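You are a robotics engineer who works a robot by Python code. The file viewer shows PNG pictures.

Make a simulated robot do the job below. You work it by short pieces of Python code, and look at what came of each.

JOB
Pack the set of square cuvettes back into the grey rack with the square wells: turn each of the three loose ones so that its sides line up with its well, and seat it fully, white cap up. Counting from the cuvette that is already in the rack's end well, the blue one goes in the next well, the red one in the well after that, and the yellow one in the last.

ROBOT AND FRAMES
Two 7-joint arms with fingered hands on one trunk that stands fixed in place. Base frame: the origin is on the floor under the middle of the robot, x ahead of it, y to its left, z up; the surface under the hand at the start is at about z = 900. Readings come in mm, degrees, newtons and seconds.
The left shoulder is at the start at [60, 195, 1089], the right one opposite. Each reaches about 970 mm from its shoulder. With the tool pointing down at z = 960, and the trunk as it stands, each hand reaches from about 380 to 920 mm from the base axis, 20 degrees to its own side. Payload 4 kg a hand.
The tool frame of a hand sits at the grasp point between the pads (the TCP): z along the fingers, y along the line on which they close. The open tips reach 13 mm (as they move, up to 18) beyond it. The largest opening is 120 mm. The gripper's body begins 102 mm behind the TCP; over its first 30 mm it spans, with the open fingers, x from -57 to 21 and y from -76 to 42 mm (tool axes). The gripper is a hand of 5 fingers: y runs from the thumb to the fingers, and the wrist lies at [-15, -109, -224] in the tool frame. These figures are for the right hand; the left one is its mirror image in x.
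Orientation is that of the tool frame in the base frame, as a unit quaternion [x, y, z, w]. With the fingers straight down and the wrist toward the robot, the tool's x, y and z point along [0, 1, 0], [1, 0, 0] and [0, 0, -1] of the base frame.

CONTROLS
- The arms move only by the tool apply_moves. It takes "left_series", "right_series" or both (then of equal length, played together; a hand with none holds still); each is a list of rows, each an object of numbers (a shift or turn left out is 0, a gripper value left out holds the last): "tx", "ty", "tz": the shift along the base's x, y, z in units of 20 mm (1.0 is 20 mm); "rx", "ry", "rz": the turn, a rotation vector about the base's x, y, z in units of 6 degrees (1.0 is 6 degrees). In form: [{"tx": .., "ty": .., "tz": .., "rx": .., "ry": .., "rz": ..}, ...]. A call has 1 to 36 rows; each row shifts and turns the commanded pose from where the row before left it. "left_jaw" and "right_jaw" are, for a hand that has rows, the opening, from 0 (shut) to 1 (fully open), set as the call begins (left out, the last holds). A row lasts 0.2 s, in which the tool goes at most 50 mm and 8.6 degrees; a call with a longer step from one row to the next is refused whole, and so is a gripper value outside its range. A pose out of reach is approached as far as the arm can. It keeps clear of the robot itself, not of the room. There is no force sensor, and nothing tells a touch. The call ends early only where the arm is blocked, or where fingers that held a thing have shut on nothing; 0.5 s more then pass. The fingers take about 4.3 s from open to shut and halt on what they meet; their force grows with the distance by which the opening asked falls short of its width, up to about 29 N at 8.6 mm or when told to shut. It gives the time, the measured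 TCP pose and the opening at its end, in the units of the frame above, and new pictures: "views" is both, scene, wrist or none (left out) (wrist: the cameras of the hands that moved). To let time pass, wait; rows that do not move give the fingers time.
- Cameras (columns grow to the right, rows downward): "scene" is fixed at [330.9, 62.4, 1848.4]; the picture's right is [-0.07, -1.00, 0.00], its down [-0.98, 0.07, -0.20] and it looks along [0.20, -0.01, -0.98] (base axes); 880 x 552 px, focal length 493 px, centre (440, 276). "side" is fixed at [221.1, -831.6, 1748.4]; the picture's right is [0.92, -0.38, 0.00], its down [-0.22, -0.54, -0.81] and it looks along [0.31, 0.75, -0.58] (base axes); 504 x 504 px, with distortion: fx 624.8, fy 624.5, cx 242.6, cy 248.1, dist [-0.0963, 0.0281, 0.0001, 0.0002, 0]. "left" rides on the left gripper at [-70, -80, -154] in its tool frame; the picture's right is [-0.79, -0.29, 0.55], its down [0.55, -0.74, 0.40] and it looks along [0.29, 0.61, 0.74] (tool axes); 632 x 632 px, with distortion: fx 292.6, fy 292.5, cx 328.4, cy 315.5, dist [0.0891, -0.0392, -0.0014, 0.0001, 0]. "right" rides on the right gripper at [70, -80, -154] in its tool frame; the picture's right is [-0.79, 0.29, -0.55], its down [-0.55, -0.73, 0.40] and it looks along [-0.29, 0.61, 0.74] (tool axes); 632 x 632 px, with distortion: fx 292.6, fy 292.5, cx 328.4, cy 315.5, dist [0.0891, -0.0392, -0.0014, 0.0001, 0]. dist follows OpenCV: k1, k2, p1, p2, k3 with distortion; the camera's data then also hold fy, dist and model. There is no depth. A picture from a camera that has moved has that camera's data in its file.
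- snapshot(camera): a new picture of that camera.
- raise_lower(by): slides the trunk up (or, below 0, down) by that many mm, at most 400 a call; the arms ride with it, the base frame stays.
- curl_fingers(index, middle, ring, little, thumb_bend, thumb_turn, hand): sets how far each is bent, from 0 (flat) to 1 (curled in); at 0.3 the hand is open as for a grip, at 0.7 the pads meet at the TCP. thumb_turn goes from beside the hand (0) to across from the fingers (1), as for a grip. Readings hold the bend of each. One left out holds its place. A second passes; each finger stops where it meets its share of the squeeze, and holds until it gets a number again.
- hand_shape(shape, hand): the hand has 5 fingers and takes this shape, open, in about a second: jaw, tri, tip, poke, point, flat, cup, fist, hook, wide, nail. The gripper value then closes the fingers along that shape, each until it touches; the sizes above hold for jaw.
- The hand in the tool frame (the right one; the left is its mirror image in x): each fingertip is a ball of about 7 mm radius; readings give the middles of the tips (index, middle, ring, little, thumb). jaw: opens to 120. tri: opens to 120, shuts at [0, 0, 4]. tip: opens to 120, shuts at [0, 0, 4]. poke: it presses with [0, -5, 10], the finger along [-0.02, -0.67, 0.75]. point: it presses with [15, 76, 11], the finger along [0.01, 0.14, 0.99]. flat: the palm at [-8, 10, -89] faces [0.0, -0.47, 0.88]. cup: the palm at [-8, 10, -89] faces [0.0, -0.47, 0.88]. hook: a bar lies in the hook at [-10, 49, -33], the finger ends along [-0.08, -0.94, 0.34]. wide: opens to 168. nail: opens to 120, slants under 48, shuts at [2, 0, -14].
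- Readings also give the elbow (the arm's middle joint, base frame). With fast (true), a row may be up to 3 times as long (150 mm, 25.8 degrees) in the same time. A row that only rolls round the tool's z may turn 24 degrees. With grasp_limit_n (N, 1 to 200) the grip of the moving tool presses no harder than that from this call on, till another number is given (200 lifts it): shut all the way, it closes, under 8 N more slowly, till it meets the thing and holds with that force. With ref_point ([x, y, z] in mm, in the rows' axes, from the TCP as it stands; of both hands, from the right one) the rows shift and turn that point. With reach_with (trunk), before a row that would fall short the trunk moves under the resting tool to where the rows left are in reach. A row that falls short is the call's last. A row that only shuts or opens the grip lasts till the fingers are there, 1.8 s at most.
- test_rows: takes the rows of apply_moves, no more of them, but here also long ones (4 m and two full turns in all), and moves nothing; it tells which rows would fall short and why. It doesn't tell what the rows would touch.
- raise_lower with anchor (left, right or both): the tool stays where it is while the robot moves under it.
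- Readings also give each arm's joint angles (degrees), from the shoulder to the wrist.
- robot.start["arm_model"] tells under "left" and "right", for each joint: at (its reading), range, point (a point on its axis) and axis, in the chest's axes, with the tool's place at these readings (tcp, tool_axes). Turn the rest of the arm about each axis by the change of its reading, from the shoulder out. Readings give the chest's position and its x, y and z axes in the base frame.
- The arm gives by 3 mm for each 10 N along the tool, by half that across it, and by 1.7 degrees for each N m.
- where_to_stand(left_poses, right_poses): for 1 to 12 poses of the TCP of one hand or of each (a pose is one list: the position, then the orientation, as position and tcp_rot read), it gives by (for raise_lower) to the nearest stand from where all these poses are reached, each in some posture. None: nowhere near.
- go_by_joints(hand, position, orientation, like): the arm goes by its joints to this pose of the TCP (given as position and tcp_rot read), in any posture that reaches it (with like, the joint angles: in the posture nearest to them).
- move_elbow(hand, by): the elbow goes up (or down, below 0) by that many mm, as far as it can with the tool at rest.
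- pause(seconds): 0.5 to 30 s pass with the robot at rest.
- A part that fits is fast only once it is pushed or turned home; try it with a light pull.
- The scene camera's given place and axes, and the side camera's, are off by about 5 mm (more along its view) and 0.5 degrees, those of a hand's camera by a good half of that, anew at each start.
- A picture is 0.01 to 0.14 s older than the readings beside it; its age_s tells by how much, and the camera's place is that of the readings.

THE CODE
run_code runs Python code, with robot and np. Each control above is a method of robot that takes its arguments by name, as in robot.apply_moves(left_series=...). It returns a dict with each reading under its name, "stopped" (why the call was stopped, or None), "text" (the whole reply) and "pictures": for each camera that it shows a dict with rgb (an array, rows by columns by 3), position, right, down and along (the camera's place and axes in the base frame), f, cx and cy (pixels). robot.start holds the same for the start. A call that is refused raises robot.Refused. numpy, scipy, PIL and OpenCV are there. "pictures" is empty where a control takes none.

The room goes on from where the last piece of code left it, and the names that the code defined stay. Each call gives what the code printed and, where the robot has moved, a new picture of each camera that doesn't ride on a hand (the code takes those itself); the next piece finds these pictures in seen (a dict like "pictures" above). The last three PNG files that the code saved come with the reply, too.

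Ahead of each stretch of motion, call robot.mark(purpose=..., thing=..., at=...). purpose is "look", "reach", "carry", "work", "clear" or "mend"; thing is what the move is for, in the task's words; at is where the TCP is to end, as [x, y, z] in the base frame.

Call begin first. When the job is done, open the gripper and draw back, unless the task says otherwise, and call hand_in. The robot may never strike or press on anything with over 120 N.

Request:
begin()

```text
The code runs in /workdir/runs/start0.
clock: 0.0
left_position: [559.4, 318.4, 1129.7]
left_tcp_rot: [0.707, 0.707, -0.001, -0.001]
left_opening: 119.7
left_shape: jaw
left_bend: [0.3, 0.3, 0.3, 0.3, 0.3, 0.97]
left_fingertips: [[-6.2, 66.6, 5.0], [10.7, 67.2, 4.9], [28.1, 68.9, -0.2], [42.6, 68.6, -18.4], [0.0, -67.0, 1.7]]
left_joint angles: [0.3, -1.1, 2.7, 111.3, -30.8, 35.6, 15.4]
left_elbow: [89.7, 315.1, 1419.0]
right_position: [631.4, -223.5, 1194.2]
right_tcp_rot: [0.706, 0.708, 0.0, -0.001]
right_opening: 120.0
right_shape: jaw
right_bend: [0.3, 0.3, 0.3, 0.3, 0.3, 0.97]
right_fingertips: [[6.4, 66.9, 5.2], [-11.5, 67.0, 4.9], [-27.2, 68.1, -0.3], [-43.3, 68.0, -18.1], [-0.1, -66.8, 1.7]]
right_joint angles: [-17.2, 10.8, -2.1, 93.3, -34.4, 47.3, 25.7]
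right_elbow: [157.8, -283.6, 1420.8]
trunk travel left (down, up): [-511.0, 79.0]
chest position: [2.3, 0.1, 1089.2]
chest axes: [[1.0, 0.0004, -0.0016], [-0.0004, 1.0, -0.0002], [0.0016, 0.0002, 1.0]]
at 0 s; pictures: scene, side
```

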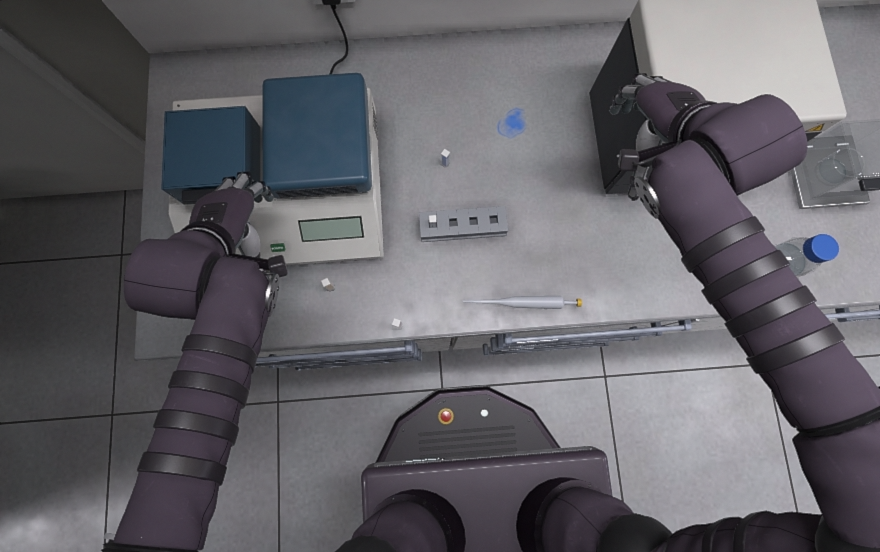

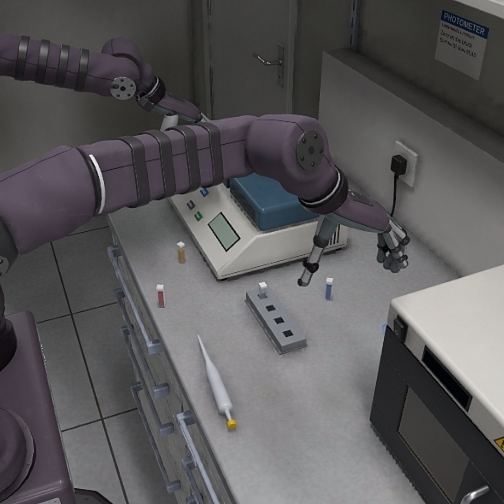

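```python
import numpy as np, cv2, json
from PIL import Image
S=robot.start
print(S.keys())
print(S['arm_model'])
P=S['pictures']
for k,v in P.items():
    print(k,{a:b for a,b in v.items() if a!='rgb'})
def crop(p,x0,y0,x1,y1,s,name):
    im=Image.fromarray(p['rgb'] if isinstance(p,dict) else p).crop((x0,y0,x1,y1)).resize(((x1-x0)*s,(y1-y0)*s),Image.BICUBIC); im.save(name)
crop(P['scene'],300,130,540,340,5,'a.png')
crop(P['side'],140,220,360,370,5,'b.png')
```

```text
dict_keys(['stopped', 'text', 'clock', 'left_position', 'left_tcp_rot', 'left_opening', 'left_shape', 'left_bend', 'left_fingertips', 'left_joint angles', 'left_elbow', 'right_position', 'right_tcp_rot', 'right_opening', 'right_shape', 'right_bend', 'right_fingertips', 'right_joint angles', 'right_elbow', 'trunk travel left (down, up)', 'chest position', 'chest axes', 'pictures', 'arm_model'])
{'left': {'at': [0.34, -1.09, 2.71, 111.3, -30.79, 35.6, 15.44], 'range': [[-129.0, 129.0], [-84.0, 118.0], [-147.0, 147.0], [2.0, 147.0], [-164.0, 164.0], [-115.0, 115.0], [-172.0, 172.0]], 'point': [[58.6, 137.4, -155.7], [58.3, 194.4, 0.4], [56.1, 230.6, 99.7], [88.7, 313.9, 332.6], [207.8, 307.9, 331.0], [447.2, 333.3, 266.9], [489.5, 333.3, 211.1]], 'axis': [[-0.0015, 0.3427, 0.9395], [-0.0054, 0.9394, -0.3427], [0.0205, -0.3425, -0.9393], [0.0419, 0.939, -0.3415], [-0.9382, 0.1546, 0.3098], [0.2119, 0.964, 0.1608], [-0.6035, -0.0004, 0.7974]], 'slides': [False, False, False, False, False, False, False], 'tcp': [556.3, 318.4, 43.4], 'tool_axes': [[-0.0004, 1.0, 0.0002], [1.0, 0.0003, 0.0021], [0.0021, 0.0002, -1.0]]}, 'right': {'at': [-17.17, 10.77, -2.09, 93.32, -34.41, 47.32, 25.68], 'range': [[-129.0, 129.0], [-84.0, 118.0], [-147.0, 147.0], [2.0, 147.0], [-164.0, 164.0], [-115.0, 115.0], [-172.0, 172.0]], 'point':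 [[58.6, -137.9, -155.8], [58.3, -194.9, 0.3], [77.0, -225.0, 99.9], [156.4, -283.9, 328.9], [271.2, -257.8, 348.2], [519.1, -239.4, 331.3], [561.3, -239.3, 275.5]], 'axis': [[0.0015, 0.3431, -0.9393], [-0.2958, 0.8974, 0.3273], [0.177, -0.2853, 0.942], [-0.2613, 0.9091, 0.3244], [0.9371, 0.3196, -0.1408], [-0.3465, 0.901, -0.2609], [0.6033, 0.0011, -0.7975]], 'slides': [False, False, False, False, False, False, False], 'tcp': [628.1, -224.2, 107.8], 'tool_axes': [[-0.001, 1.0, 0.0006], [1.0, 0.001, 0.0019], [0.0019, 0.0006, -1.0]]}}
scene {'position': array([ 330.9,   62.4, 1848.4]), 'right': array([-0.0711, -0.9975,  0.    ]), 'down': array([-0.977 ,  0.0697, -0.2017]), 'along': array([ 0.2012, -0.0143, -0.9794]), 'f': 493.0, 'cx': 440.0, 'cy': 276.0, 'age_s': 0.052}
right {'position': array([ 552.1, -154.8, 1348.5]), 'right': array([ 0.2923, -0.7852,  0.5458]), 'down': array([-0.7347, -0.5497, -0.3974]), 'along': array([ 0.6122, -0.2849, -0.7376]), 'f': 292.6, 'cx': 328.4, 'cy': 315.5, 'fy': 292.5, 'dist': array([ 0.0891, -0.0392, -0.0014,  0.0001,  0.    ]), 'model': 'radial', 'age_s': 0.032}
left {'position': array([ 480.1,  249.4, 1283.1]), 'right': array([-0.2911, -0.7841, -0.5482]), 'down': array([-0.7352,  0.55  , -0.3963]), 'along': array([ 0.6122,  0.2876, -0.7365]), 'f': 292.6, 'cx': 328.4, 'cy': 315.5, 'fy': 292.5, 'dist': array([ 0.0891, -0.0392, -0.0014,  0.0001,  0.    ]), 'model': 'radial', 'age_s': 0.033}
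side {'position': array([ 221.1, -831.6, 1748.4]), 'right': array([ 0.9248, -0.3804,  0.    ]), 'down': array([-0.221 , -0.5373, -0.8139]), 'along': array([ 0.3096,  0.7527, -0.581 ]), 'f': 624.8, 'cx': 242.6, 'cy': 248.1, 'fy': 624.5, 'dist': array([-0.0963,  0.0281,  0.0001,  0.0002,  0.    ]), 'model': 'radial', 'age_s': 0.078}
at 0 s; pictures: a.png, b.png
```

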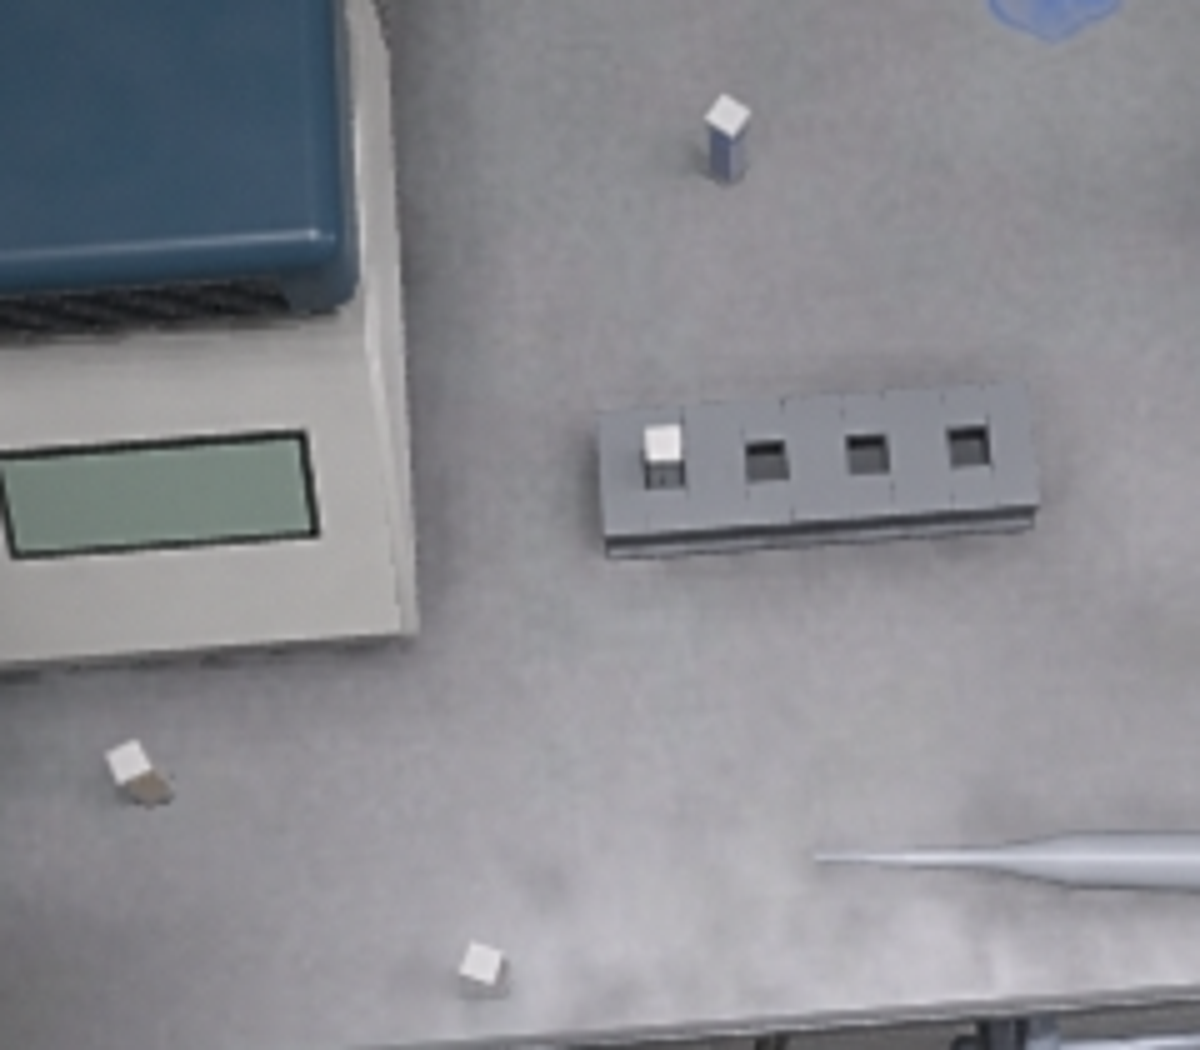

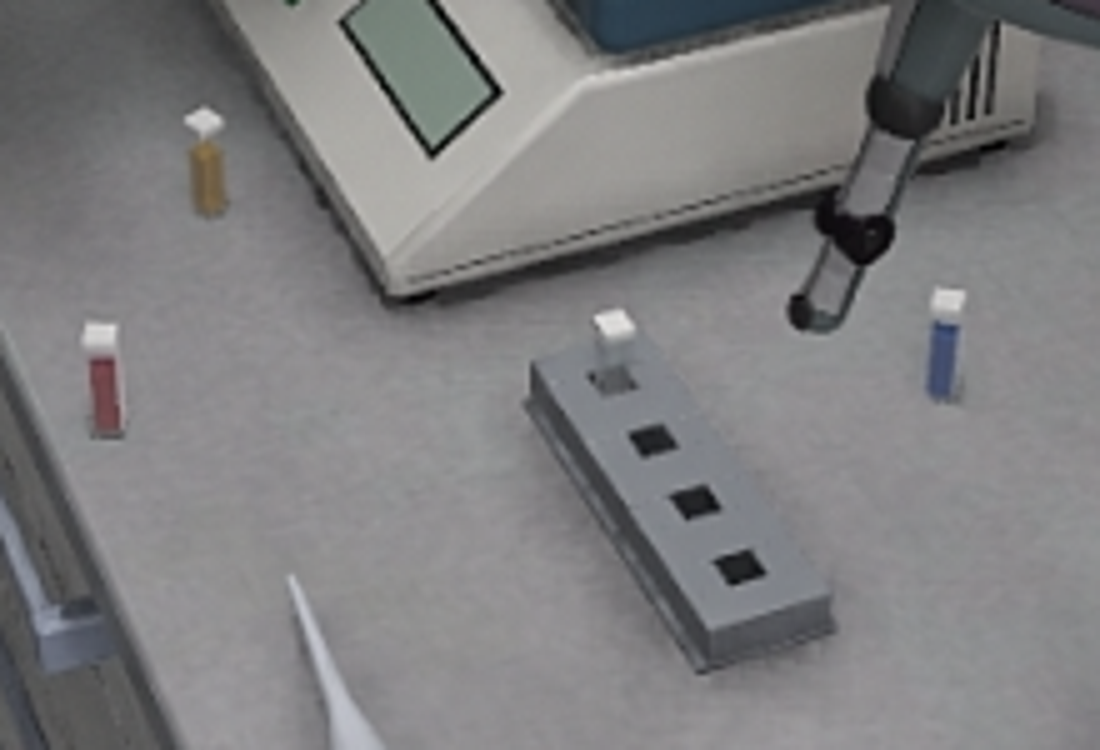

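```python
from scipy.spatial.transform import Rotation as Rot
def KD(p):
    K=np.array([[p['f'],0,p['cx']],[0,p.get('fy',p['f']),p['cy']],[0,0,1.]])
    return K,np.array(p.get('dist',np.zeros(5)),float)
def RC(p):
    R=np.array([p['right'],p['down'],p['along']],float).T
    u,s,v=np.linalg.svd(R); return u@v
def ray(p,uv):
    K,D=KD(p)
    n=cv2.undistortPointsIter(np.array([[uv]],float),K,D,None,None,(3,50,1e-9))[0,0]
    d=RC(p)@np.array([n[0],n[1],1]); return np.array(p['position'],float),d/np.linalg.norm(d)
def onz(p,uv,z):
    o,d=ray(p,uv); return o+d*(z-o[2])/d[2]
def proj(p,X):
    K,D=KD(p); X=np.atleast_2d(np.array(X,float))
    c=(X-p['position'])@RC(p)
    return cv2.projectPoints(c,np.zeros(3),np.zeros(3),K,D)[0][:,0]
def tri(obs):
    A=np.zeros((3,3));b=np.zeros(3);rs=[ray(p,uv) for p,uv in obs]
    for o,d in rs:
        M=np.eye(3)-np.outer(d,d);A+=M;b+=M@o
    X=np.linalg.solve(A,b)
    return X,[round(np.linalg.norm(np.cross(X-o,d)),2) for o,d in rs]
sc=lambda u,v:(300+u/5-.5,130+v/5-.5)
sd=lambda u,v:(140+u/5-.5,220+v/5-.5)
np.set_printoptions(precision=2,suppress=True)
pts={'blue':((728,115),(948,298)),'red':((482,963),(100,333)),'yel':((128,762),(204,118)),'ref':((662,441),(614,321)),'w1':((767,461),(653,440)),'w2':((868,454),(695,502)),'w3':((969,446),(740,567)),'c':((1037,504),(708,630))}
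for k,(a,b) in pts.items():
    print(k,tri([(P['scene'],sc(*a)),(P['side'],sd(*b))]))
Image.fromarray(P['left']['rgb']).resize((1264,1264),Image.BICUBIC).save('a.png')
Image.fromarray(P['right']['rgb']).resize((1264,1264),Image.BICUBIC).save('b.png')
```

```text
blue (array([759.57,  21.66, 959.98]), [np.float64(2.63), np.float64(2.63)])
red (array([436.22, 134.84, 957.58]), [np.float64(1.64), np.float64(1.64)])
yel (array([519.8 , 260.52, 959.07]), [np.float64(2.22), np.float64(2.22)])
ref (array([627.18,  56.4 , 963.46]), [np.float64(1.81), np.float64(1.81)])
w1 (array([626.61,  16.05, 932.98]), [np.float64(2.09), np.float64(2.09)])
w2 (array([626.66, -23.31, 932.82]), [np.float64(2.06), np.float64(2.06)])
w3 (array([627.11, -62.77, 932.63]), [np.float64(2.0), np.float64(2.0)])
c (array([602.37, -87.12, 930.87]), [np.float64(1.99), np.float64(1.99)])
at 0 s; pictures: a.png, b.png
```

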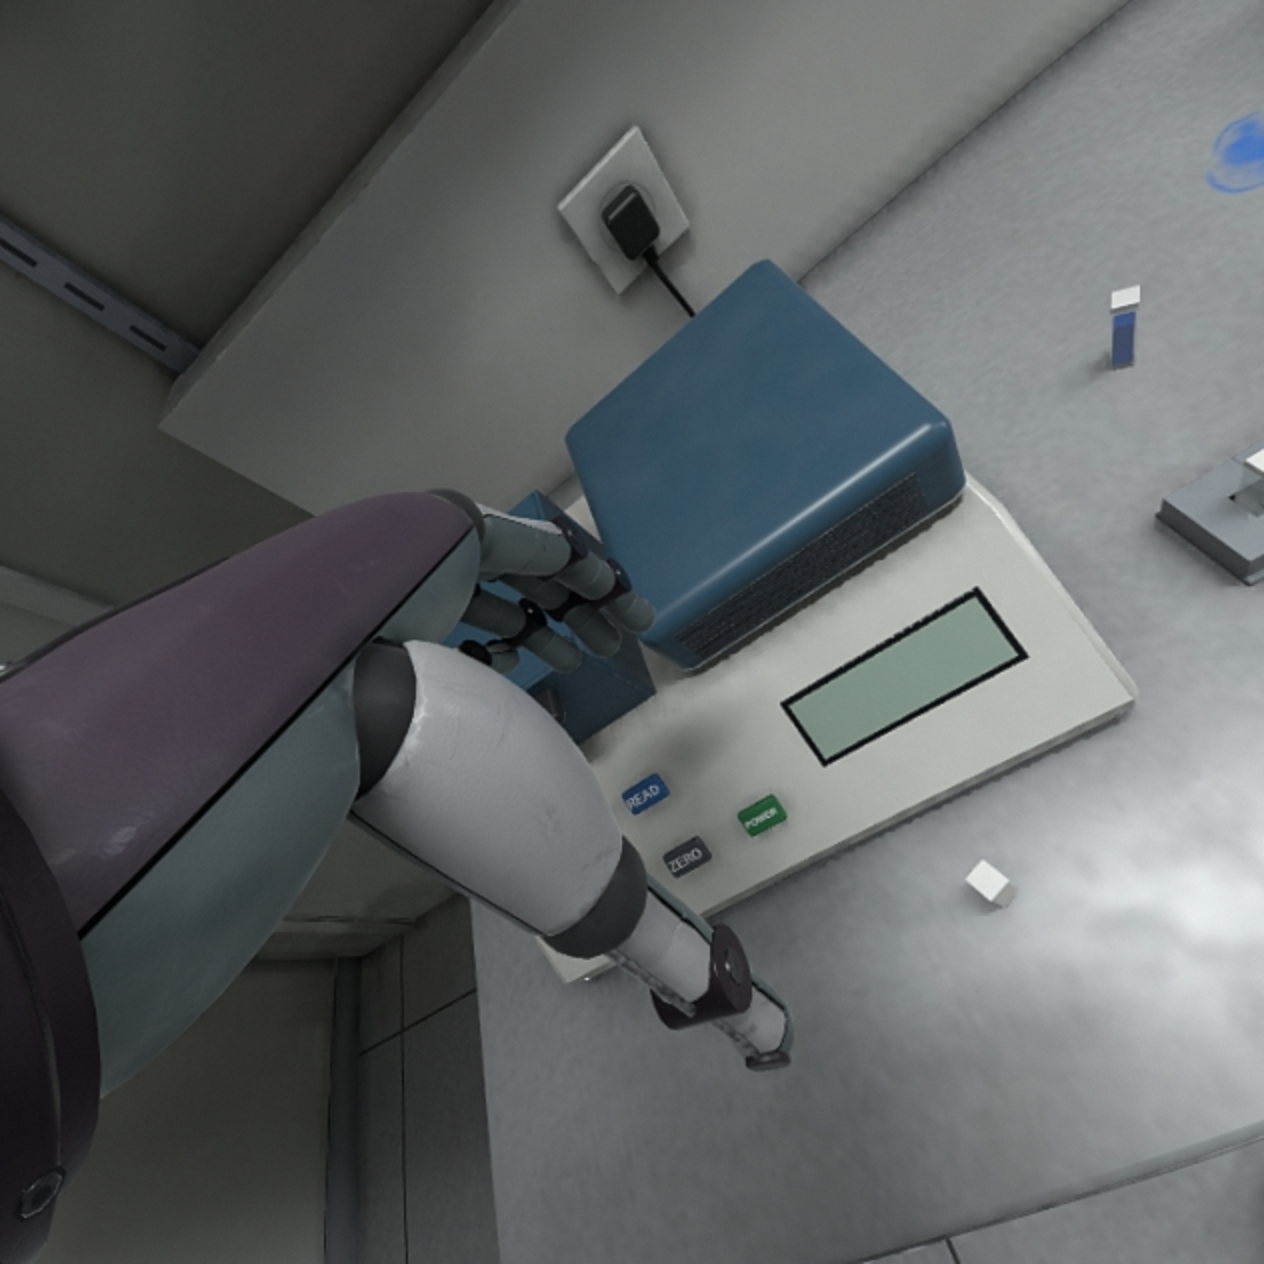

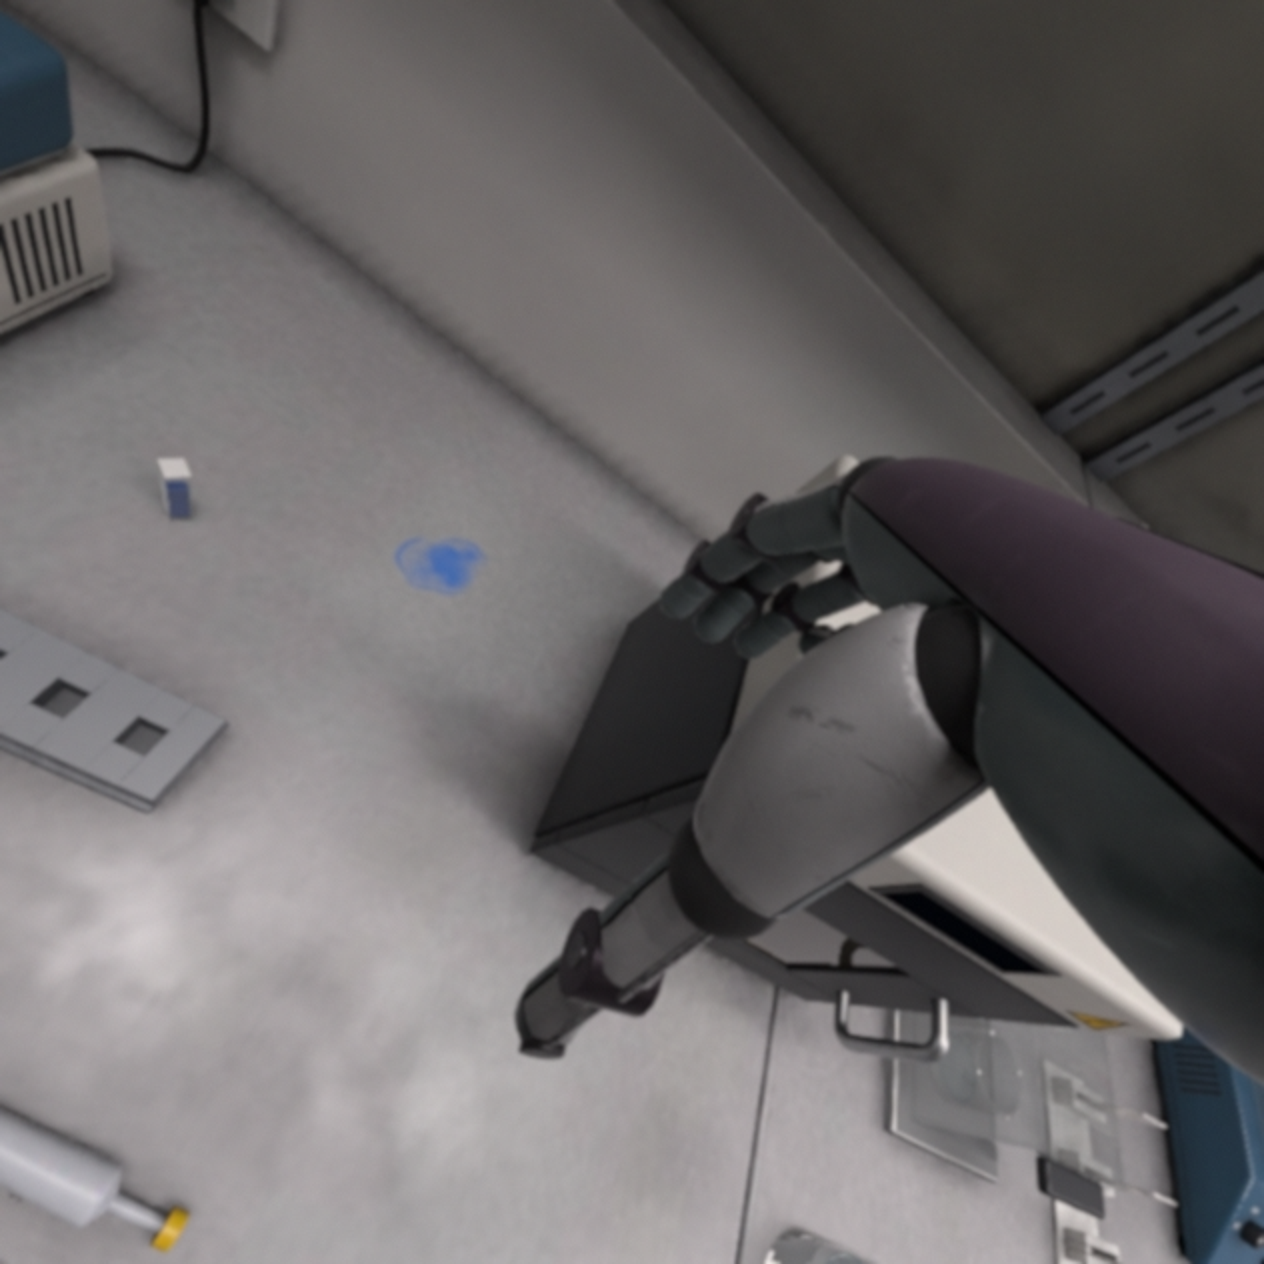

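```python
def snap(cam,n=4):
    ims=[]
    for i in range(n):
        r=robot.snapshot(camera=cam); p=r['pictures'][cam]; ims.append(p['rgb'].astype(float))
    p=dict(p); p['rgbf']=np.mean(ims,0); p['rgb']=np.clip(p['rgbf']+.5,0,255).astype(np.uint8); p['r']={k:v for k,v in r.items() if k!='pictures'}
    p['sd']=np.std(ims,0).mean()
    return p
A0={c:snap(c,6) for c in ['scene','side','left','right']}
print({c:A0[c]['sd'] for c in A0}, A0['left']['r'])
from PIL import ImageDraw
def tile(p,c,h=20,s=12,pts=None,lines=None,gain=None):
    x0=int(round(c[0]))-h;y0=int(round(c[1]))-h
    im=Image.fromarray(p['rgb']).crop((x0,y0,x0+2*h,y0+2*h)).resize((2*h*s,2*h*s),Image.BICUBIC)
    if gain:
        a=np.array(im).astype(float); im=Image.fromarray(np.clip(255*(a/255)**gain,0,255).astype(np.uint8))
    d=ImageDraw.Draw(im)
    d.text((2,2),f"{x0},{y0} s{s}",fill=(255,255,0))
    T=lambda q:((q[0]-x0+.5)*s,(q[1]-y0+.5)*s)
    if pts is not None:
        for q in pts:
            u,v=T(q); d.ellipse((u-2,v-2,u+2,v+2),fill=(255,0,0))
    if lines is not None:
        for l in lines: d.line([T(q) for q in l],fill=(0,255,0),width=1)
    return im
def sheet(ts,n,name):
    w=max(t.size[0] for t in ts);h=max(t.size[1] for t in ts)
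    im=Image.new('RGB',(w*n,h*((len(ts)+n-1)//n)))
    for i,t in enumerate(ts): im.paste(t,((i%n)*w,(i//n)*h))
    im.save(name)
G={'blue':[759.6,21.7,945],'red':[436,135,945],'yel':[520,260.5,945]}
sheet([tile(A0[c],proj(A0[c],G[k])[0],16,12) for c in ['scene','side'] for k in G],3,'a.png')
sheet([tile(A0[c],proj(A0[c],G[k])[0],30,10) for c,k in [('left','blue'),('left','yel'),('right','blue')]],2,'b.png')
```

```text
{'scene': np.float64(0.6632974308034678), 'side': np.float64(0.6637297283219896), 'left': np.float64(3.820382857620653), 'right': np.float64(7.408088314655742)} {'stopped': None, 'text': 'taken', 'taken': ''}
at 0 s; pictures: a.png, b.png
```

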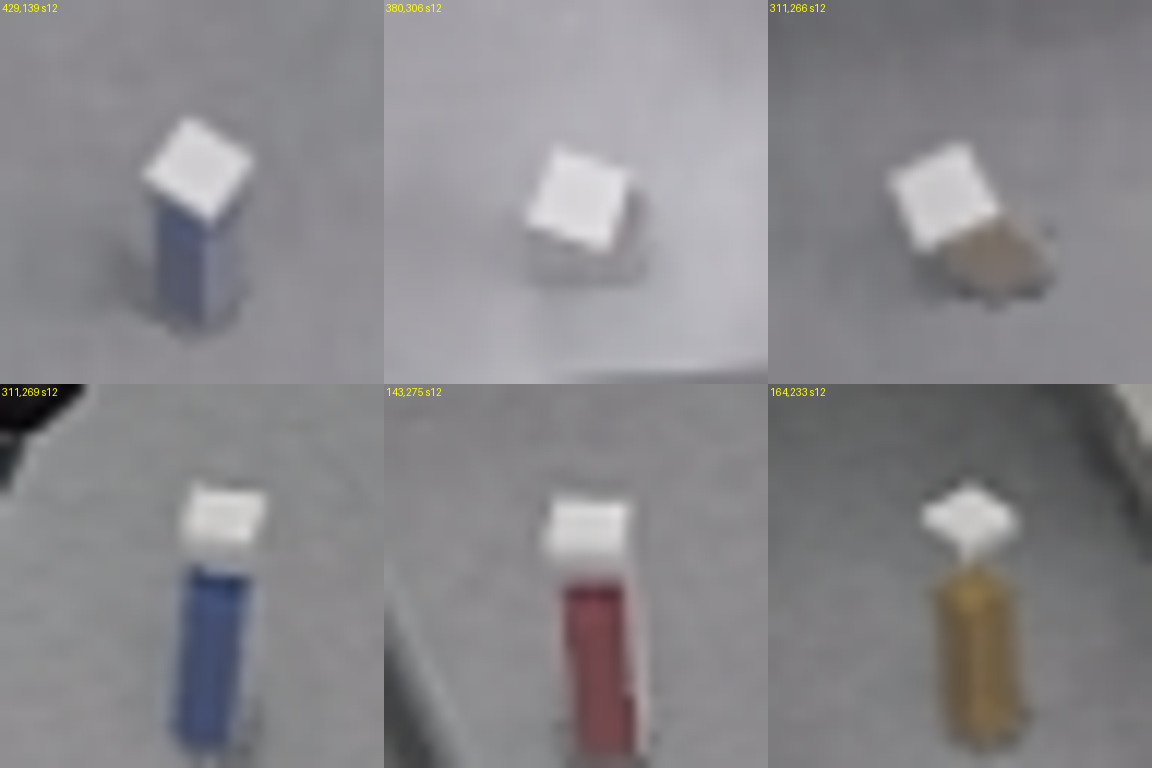

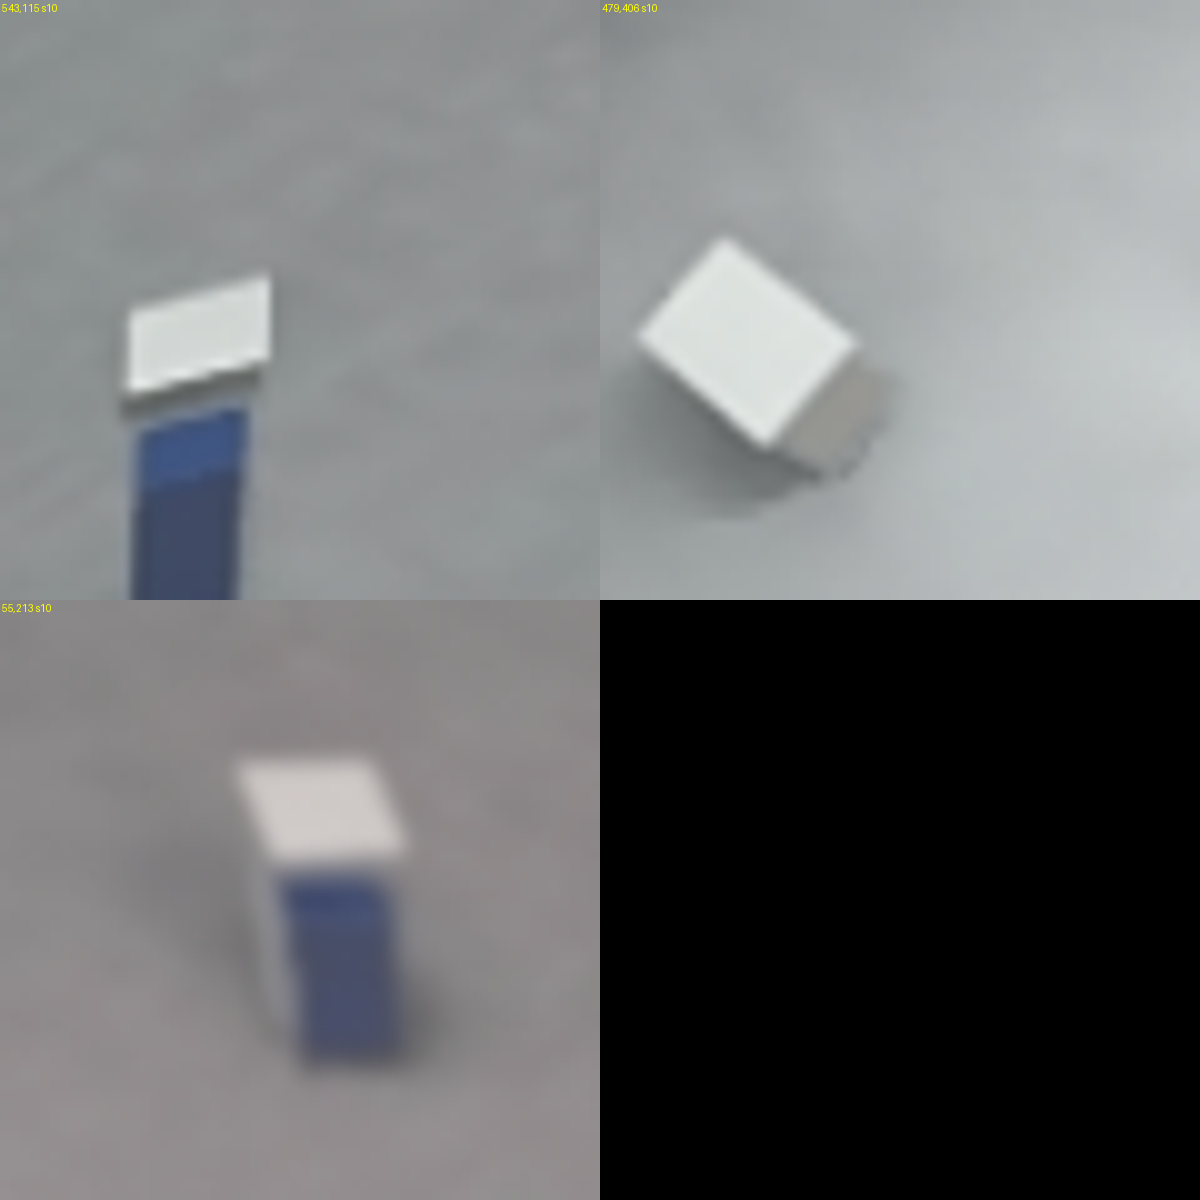

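```python
from scipy.optimize import least_squares
from scipy.special import erf
def sq(x,y,z,a,w):
    a=np.radians(a);R=np.array([[np.cos(a),-np.sin(a)],[np.sin(a),np.cos(a)]])
    c=np.array([[1,1],[-1,1],[-1,-1],[1,-1]])*w/2@R.T+[x,y]
    return np.c_[c,np.full(4,z)]
def softquad(q,U,V,sig):
    c=q.mean(0);m=np.ones_like(U,float)
    for i in range(len(q)):
        a,b=q[i],q[(i+1)%len(q)];n=np.array([b[1]-a[1],a[0]-b[0]]);n/=np.linalg.norm(n)
        if n@(c-a)<0:n=-n
        m*=.5*(1+erf(((U-a[0])*n[0]+(V-a[1])*n[1])/sig/2**.5))
    return m
def fitsq(p,uv,z,w=12.5,angs=(0,22,45,67),pad=2,dark=False):
    X=onz(p,uv,z);g=p['rgbf'].min(2) if not dark else p['rgbf'].mean(2);best=None
    q=proj(p,np.r_[sq(X[0],X[1],z,0,w),sq(X[0],X[1],z,45,w)])
    x0,y0=np.maximum(np.floor(q.min(0)-pad).astype(int),0);x1,y1=np.minimum(np.ceil(q.max(0)+pad).astype(int),[g.shape[1]-1,g.shape[0]-1])
    V,U=np.mgrid[y0:y1+1,x0:x1+1];I=g[y0:y1+1,x0:x1+1]
    bg=np.median(np.r_[I[0],I[-1],I[:,0],I[:,-1]])
    I=np.maximum(I,bg) if not dark else np.clip(I,dark,bg)
    def res(t):
        m=softquad(proj(p,sq(t[0],t[1],z,t[2],t[3])),U,V,abs(t[4]))
        A=np.c_[m.ravel(),1-m.ravel()];c=np.linalg.lstsq(A,I.ravel(),rcond=None)[0];return A@c-I.ravel()
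    for a in angs:
        r=least_squares(res,[X[0],X[1],a,w,.6],x_scale=[1,1,5,1,.3],diff_step=None)
        if best is None or r.cost<best.cost:best=r
    t=best.x;t[2]=(t[2]+45)%90-45
    return t,proj(p,[t[0],t[1],z])[0],np.sqrt(2*best.cost/I.size)
init={('scene',k):sc(*pts[k][0]) for k in ['blue','red','yel','ref']}
init.update({('side',k):sd(*pts[k][1]) for k in ['blue','red','yel','ref']})
init.update({('left','blue'):(562.2,148),('left','yel'):(493.3,439.7),('right','blue'):(86.7,233.4)})
OBS=[]
for (c,k),uv in init.items():
    t,u,e=fitsq(A0[c],uv,950);print(c,k,t,u,round(e,1));OBS.append((c,A0[c],k,u))
for c,k,uv in [('scene',k,sc(*pts[k][0])) for k in ['w1','w2','w3']]+[('side',k,sd(*pts[k][1])) for k in ['w1','w2','w3']]+[('right','w2',(30,348.5)),('right','w3',(70.5,367.5))]:
    t,u,e=fitsq(A0[c],uv,925,15.5,angs=(0,),dark=90 if c!='side' else 1);print(c,k,t,u,round(e,1));OBS.append((c,A0[c],k,u))
sheet([tile(A0['right'],(60,355),60,8),tile(A0['left'],(590,260),42,11)],2,'a.png')
crop(A0['scene'],412,200,515,248,14,'b.png')
crop(A0['side'],238,276,312,360,14,'c.png')
```

```text
scene blue [761.59  21.66 -38.14  13.01   0.35] [445.11 152.44] 2.6
scene red [435.77 135.7  -23.05  12.24   0.26] [395.87 321.94] 4.0
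scene yel [519.75 262.56  22.41  12.91   0.4 ] [325.21 281.74] 4.2
scene ref [628.84  55.93  -1.72  12.78   0.16] [432.28 218.14] 2.3
side blue [769.    32.23 -37.18  12.96   0.39] [329.11 279.45] 5.2
side red [439.69 142.89 -23.05  13.55   0.53] [159.54 286.48] 5.0
side yel [524.93 271.12  22.63  14.45   0.43] [180.32 243.68] 8.8
side ref [635.81  70.45  -1.16  13.72   0.45] [262.44 284.18] 7.3
left blue [760.84  33.24 -38.04  12.62   0.3 ] [562.31 148.01] 3.4
left yel [522.24 273.4   21.16  12.45   0.41] [492.96 439.32] 3.5
right blue [768.63  26.51 -37.73  13.22   0.92] [ 86.77 233.46] 1.9
scene w1 [626.94  16.17   1.1   16.55   0.2 ] [452.82 221.73] 1.5
scene w2 [627.16 -23.62  -1.25  16.29   0.17] [473.07 220.24] 2.2
scene w3 [627.33 -63.42   0.58  16.6    0.19] [493.31 218.77] 2.3
side w1 [632.58  24.25  -0.4   15.97   0.42] [270.05 307.67] 3.0
side w2 [633.01 -15.66  -0.78  16.07   0.36] [278.68 320.01] 3.7
side w3 [632.97 -55.65  -0.12  15.96   0.32] [287.52 333.04] 3.9
right w2 [632.26 -19.38   0.34  17.     0.75] [ 29.89 348.33] 2.0
right w3 [632.36 -59.54   0.03  16.86   0.77] [ 70.35 367.22] 2.4
at 0 s; pictures: a.png, b.png, c.png
```

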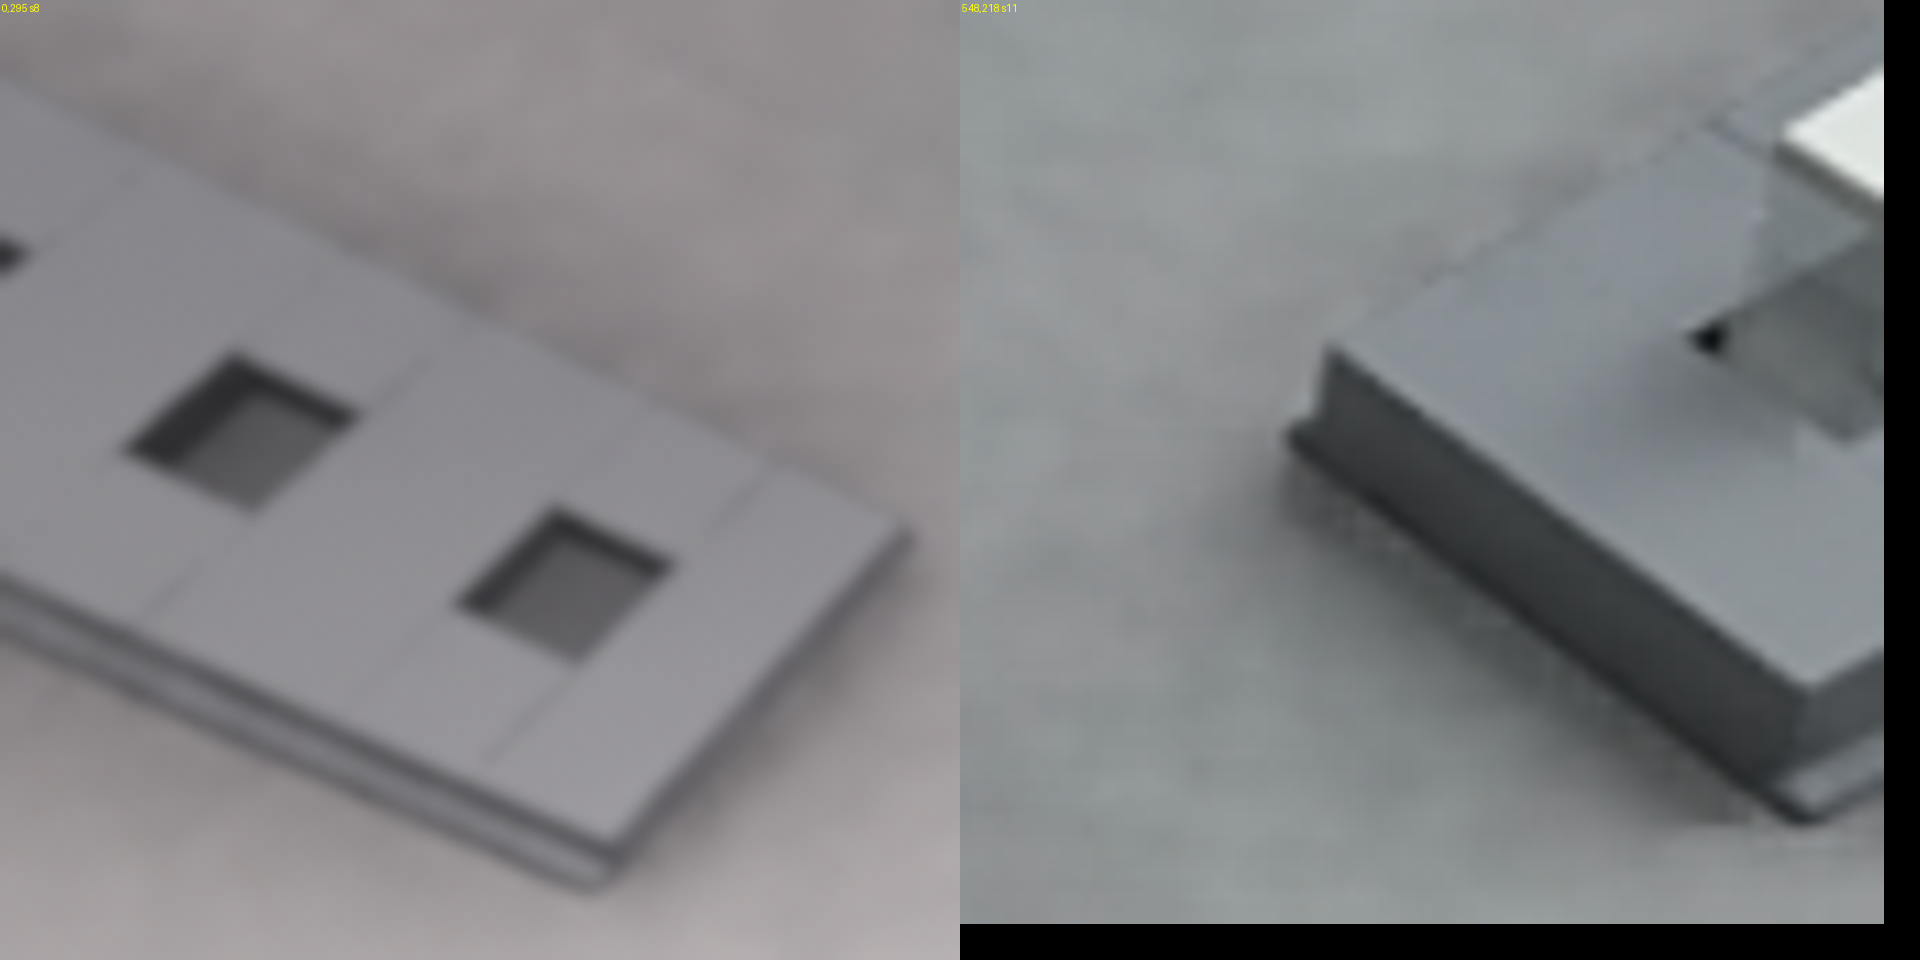

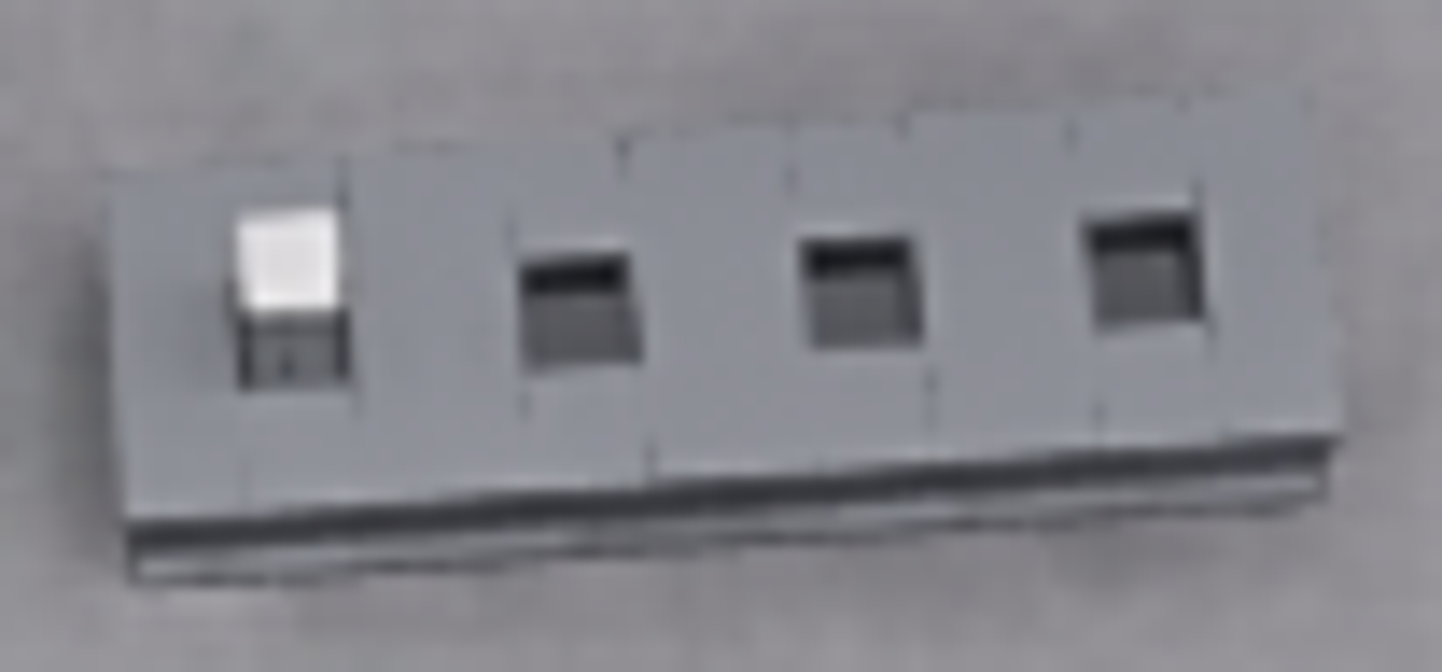

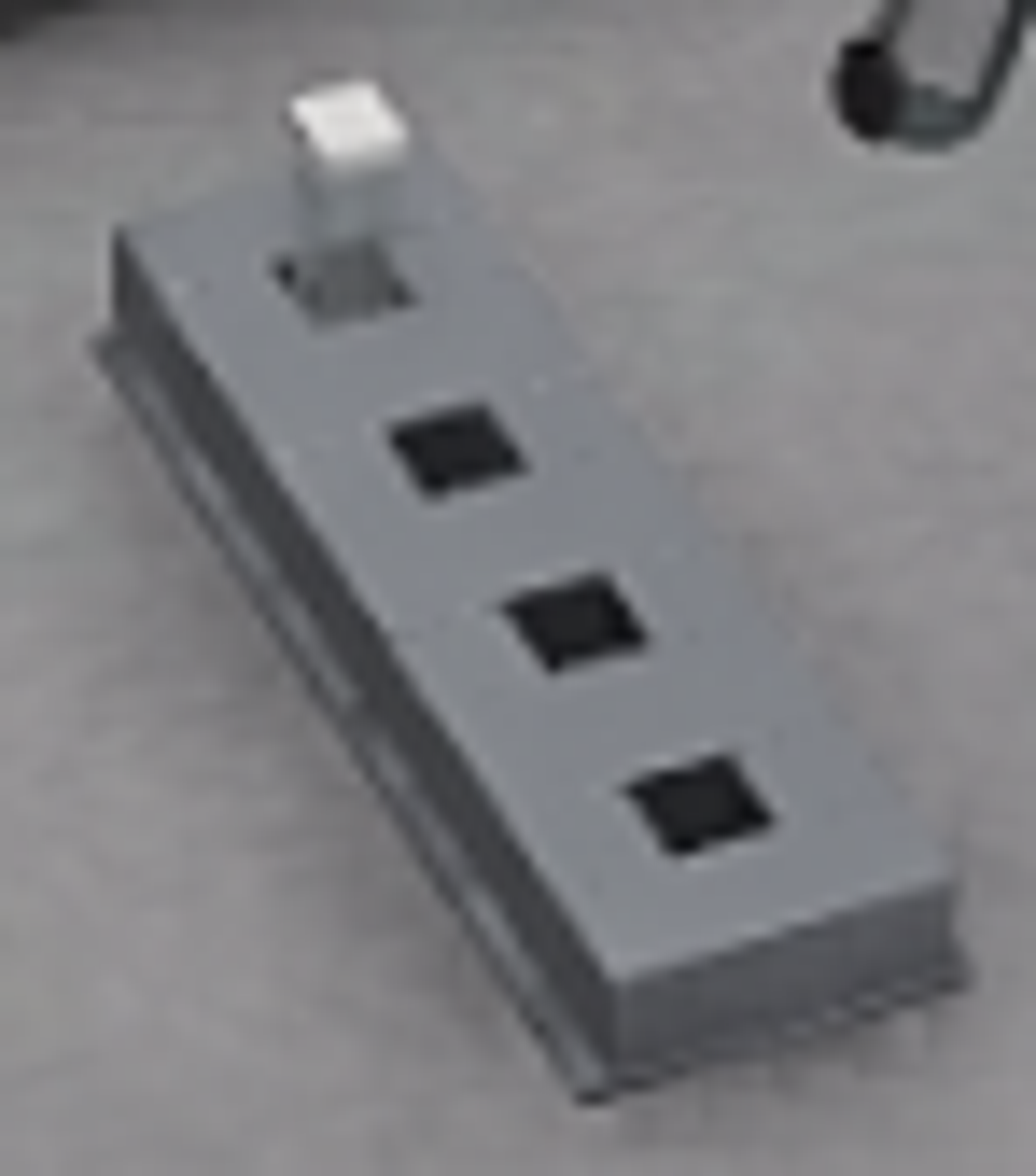

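```python
px=lambda x0,y0,s,u,v:(x0+u/s-.5,y0+v/s-.5)
OBS+=[('right',A0['right'],'cNR',px(0,295,8,612,843)),('right',A0['right'],'cFR',px(0,295,8,905,520)),
('side',A0['side'],'cNR',px(238,276,14,618,980)),('side',A0['side'],'cFR',px(238,276,14,960,878)),('side',A0['side'],'cNL',px(238,276,14,115,222)),
('scene',A0['scene'],'cNR',px(412,200,14,1342,432)),('scene',A0['scene'],'cNL',px(412,200,14,127,524)),
('left',A0['left'],'cNL',px(548,218,11,1810-960,686))]
def corr(p,d):
    q=dict(p);R=RC(p);q['position']=np.array(p['position'])+R@d[:3]
    R2=R@Rot.from_rotvec(np.radians(d[3:])).as_matrix();q['right'],q['down'],q['along']=R2.T;return q
CAMS=['scene','side','left','right']
def BA(OBS,extra=None,verbose=True):
    names=sorted({o[2] for o in OBS})
    X0=[]
    for n in names:
        ob=[(o[1],o[3]) for o in OBS if o[2]==n]
        X0.append(tri(ob)[0] if len(ob)>1 else onz(*ob[0],930))
    sig=np.array([[3,3,6,.3,.3,.3]]*2+[[1.8,1.8,3,.18,.18,.18]]*2)
    def un(t): return dict(zip(CAMS,t[:24].reshape(4,6))),dict(zip(names,t[24:].reshape(-1,3)))
    def res(t):
        D,X=un(t);r=[]
        for o in OBS:
            c,p,n,uv=o[:4];r+=list((proj(corr(p,D[c]),X[n])[0]-uv)/(o[4] if len(o)>4 else .3))
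        r+=list((t[:24].reshape(4,6)/sig).ravel())
        r+=[(X[a][2]-X[b][2])/.1 for a,b in [('blue','red'),('blue','yel'),('w1','w2'),('w1','w3'),('w1','cNR'),('w1','cNL'),('w1','cFR')]]
        r+=list((X['w1']+X['w3']-2*X['w2'])/.1)
        if extra:r+=list(extra(D,X))
        return np.array(r)
    s=least_squares(res,np.r_[np.zeros(24),np.ravel(X0)])
    D,X=un(s.x);sdv=np.sqrt(np.diag(np.linalg.inv(s.jac.T@s.jac)));_,E=un(sdv)
    if verbose:
        print('cost',s.cost)
        for c in D:print(c,D[c])
        for n in X:print(n,X[n],E[n])
        for i,o in enumerate(OBS):
            if np.abs(s.fun[2*i:2*i+2]).max()>1.8:print('  big',i,o[0],o[2],s.fun[2*i:2*i+2])
    return D,X
D,X=BA(OBS)
C0={c:corr(A0[c],D[c]) for c in CAMS}
def boxlines(p,x,y,z0,z1,a,w=12.5):
    t=proj(p,sq(x,y,z1,a,w));b=proj(p,sq(x,y,z0,a,w))
    return [np.r_[t,t[:1]],np.r_[b,b[:1]]]+[[t[i],b[i]] for i in range(4)]
ANG={'blue':-38,'red':-23,'yel':21.7}
sheet([tile(C0[c],proj(C0[c],X[k]-[0,0,24])[0],26,10,lines=boxlines(C0[c],*X[k][:2],X[k][2]-48,X[k][2],ANG[k])) for c,k in [('left','blue'),('right','blue'),('side','blue'),('side','red'),('side','yel'),('scene','blue')]],3,'a.png')
for n,uv in dict(pFR=(383,257),pFL=(290,264),pBR=(377,100)).items(): print(n,onz(C0['scene'],uv,920))
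print(tri([(C0['scene'],(370,186)),(C0['left'],(472,211))]), tri([(C0['side'],sd(385,265)),(C0['left'],(567,348))]),tri([(C0['side'],sd(585,78)),(C0['left'],(499,254))]))
```

```text
cost 9.237796461087596
scene [-1.69 -0.66 -5.69  0.07 -0.29  0.13]
side [ 0.02  0.57 -4.64 -0.11 -0.03  0.38]
left [ 0.29 -1.94 -2.31  0.06  0.01 -0.21]
right [-2.32  0.6   1.28 -0.07 -0.11 -0.05]
blue [766.49  27.5  948.07] [2.36 1.57 3.01]
cFR [656.84 -84.05 922.21] [1.98 1.54 3.03]
cNL [604.97  88.04 922.23] [1.9  1.55 3.03]
cNR [605.3  -84.22 922.22] [1.85 1.51 3.03]
red [437.84 142.73 948.07] [1.7  1.69 3.01]
ref [631.05  62.09 953.04] [1.97 1.58 3.1 ]
w1 [630.73  22.2  922.22] [1.94 1.54 3.03]
w2 [630.83 -17.94 922.22] [1.91 1.49 3.03]
w3 [630.93 -58.08 922.22] [1.91 1.51 3.03]
yel [523.27 270.91 948.07] [1.78 1.94 3.01]
pFR [569.97 163.45 920.  ]
pFL [569.3  344.95 920.  ]
pBR [908.61 159.45 920.  ]
(array([ 667.47,  169.75, 1057.23]), [np.float64(6.85), np.float64(6.85)]) (array([570.87, 167.18, 926.37]), [np.float64(0.62), np.float64(0.62)]) (array([661.25, 166.52, 998.02]), [np.float64(2.26), np.float64(2.26)])
at 0 s; pictures: a.png
```

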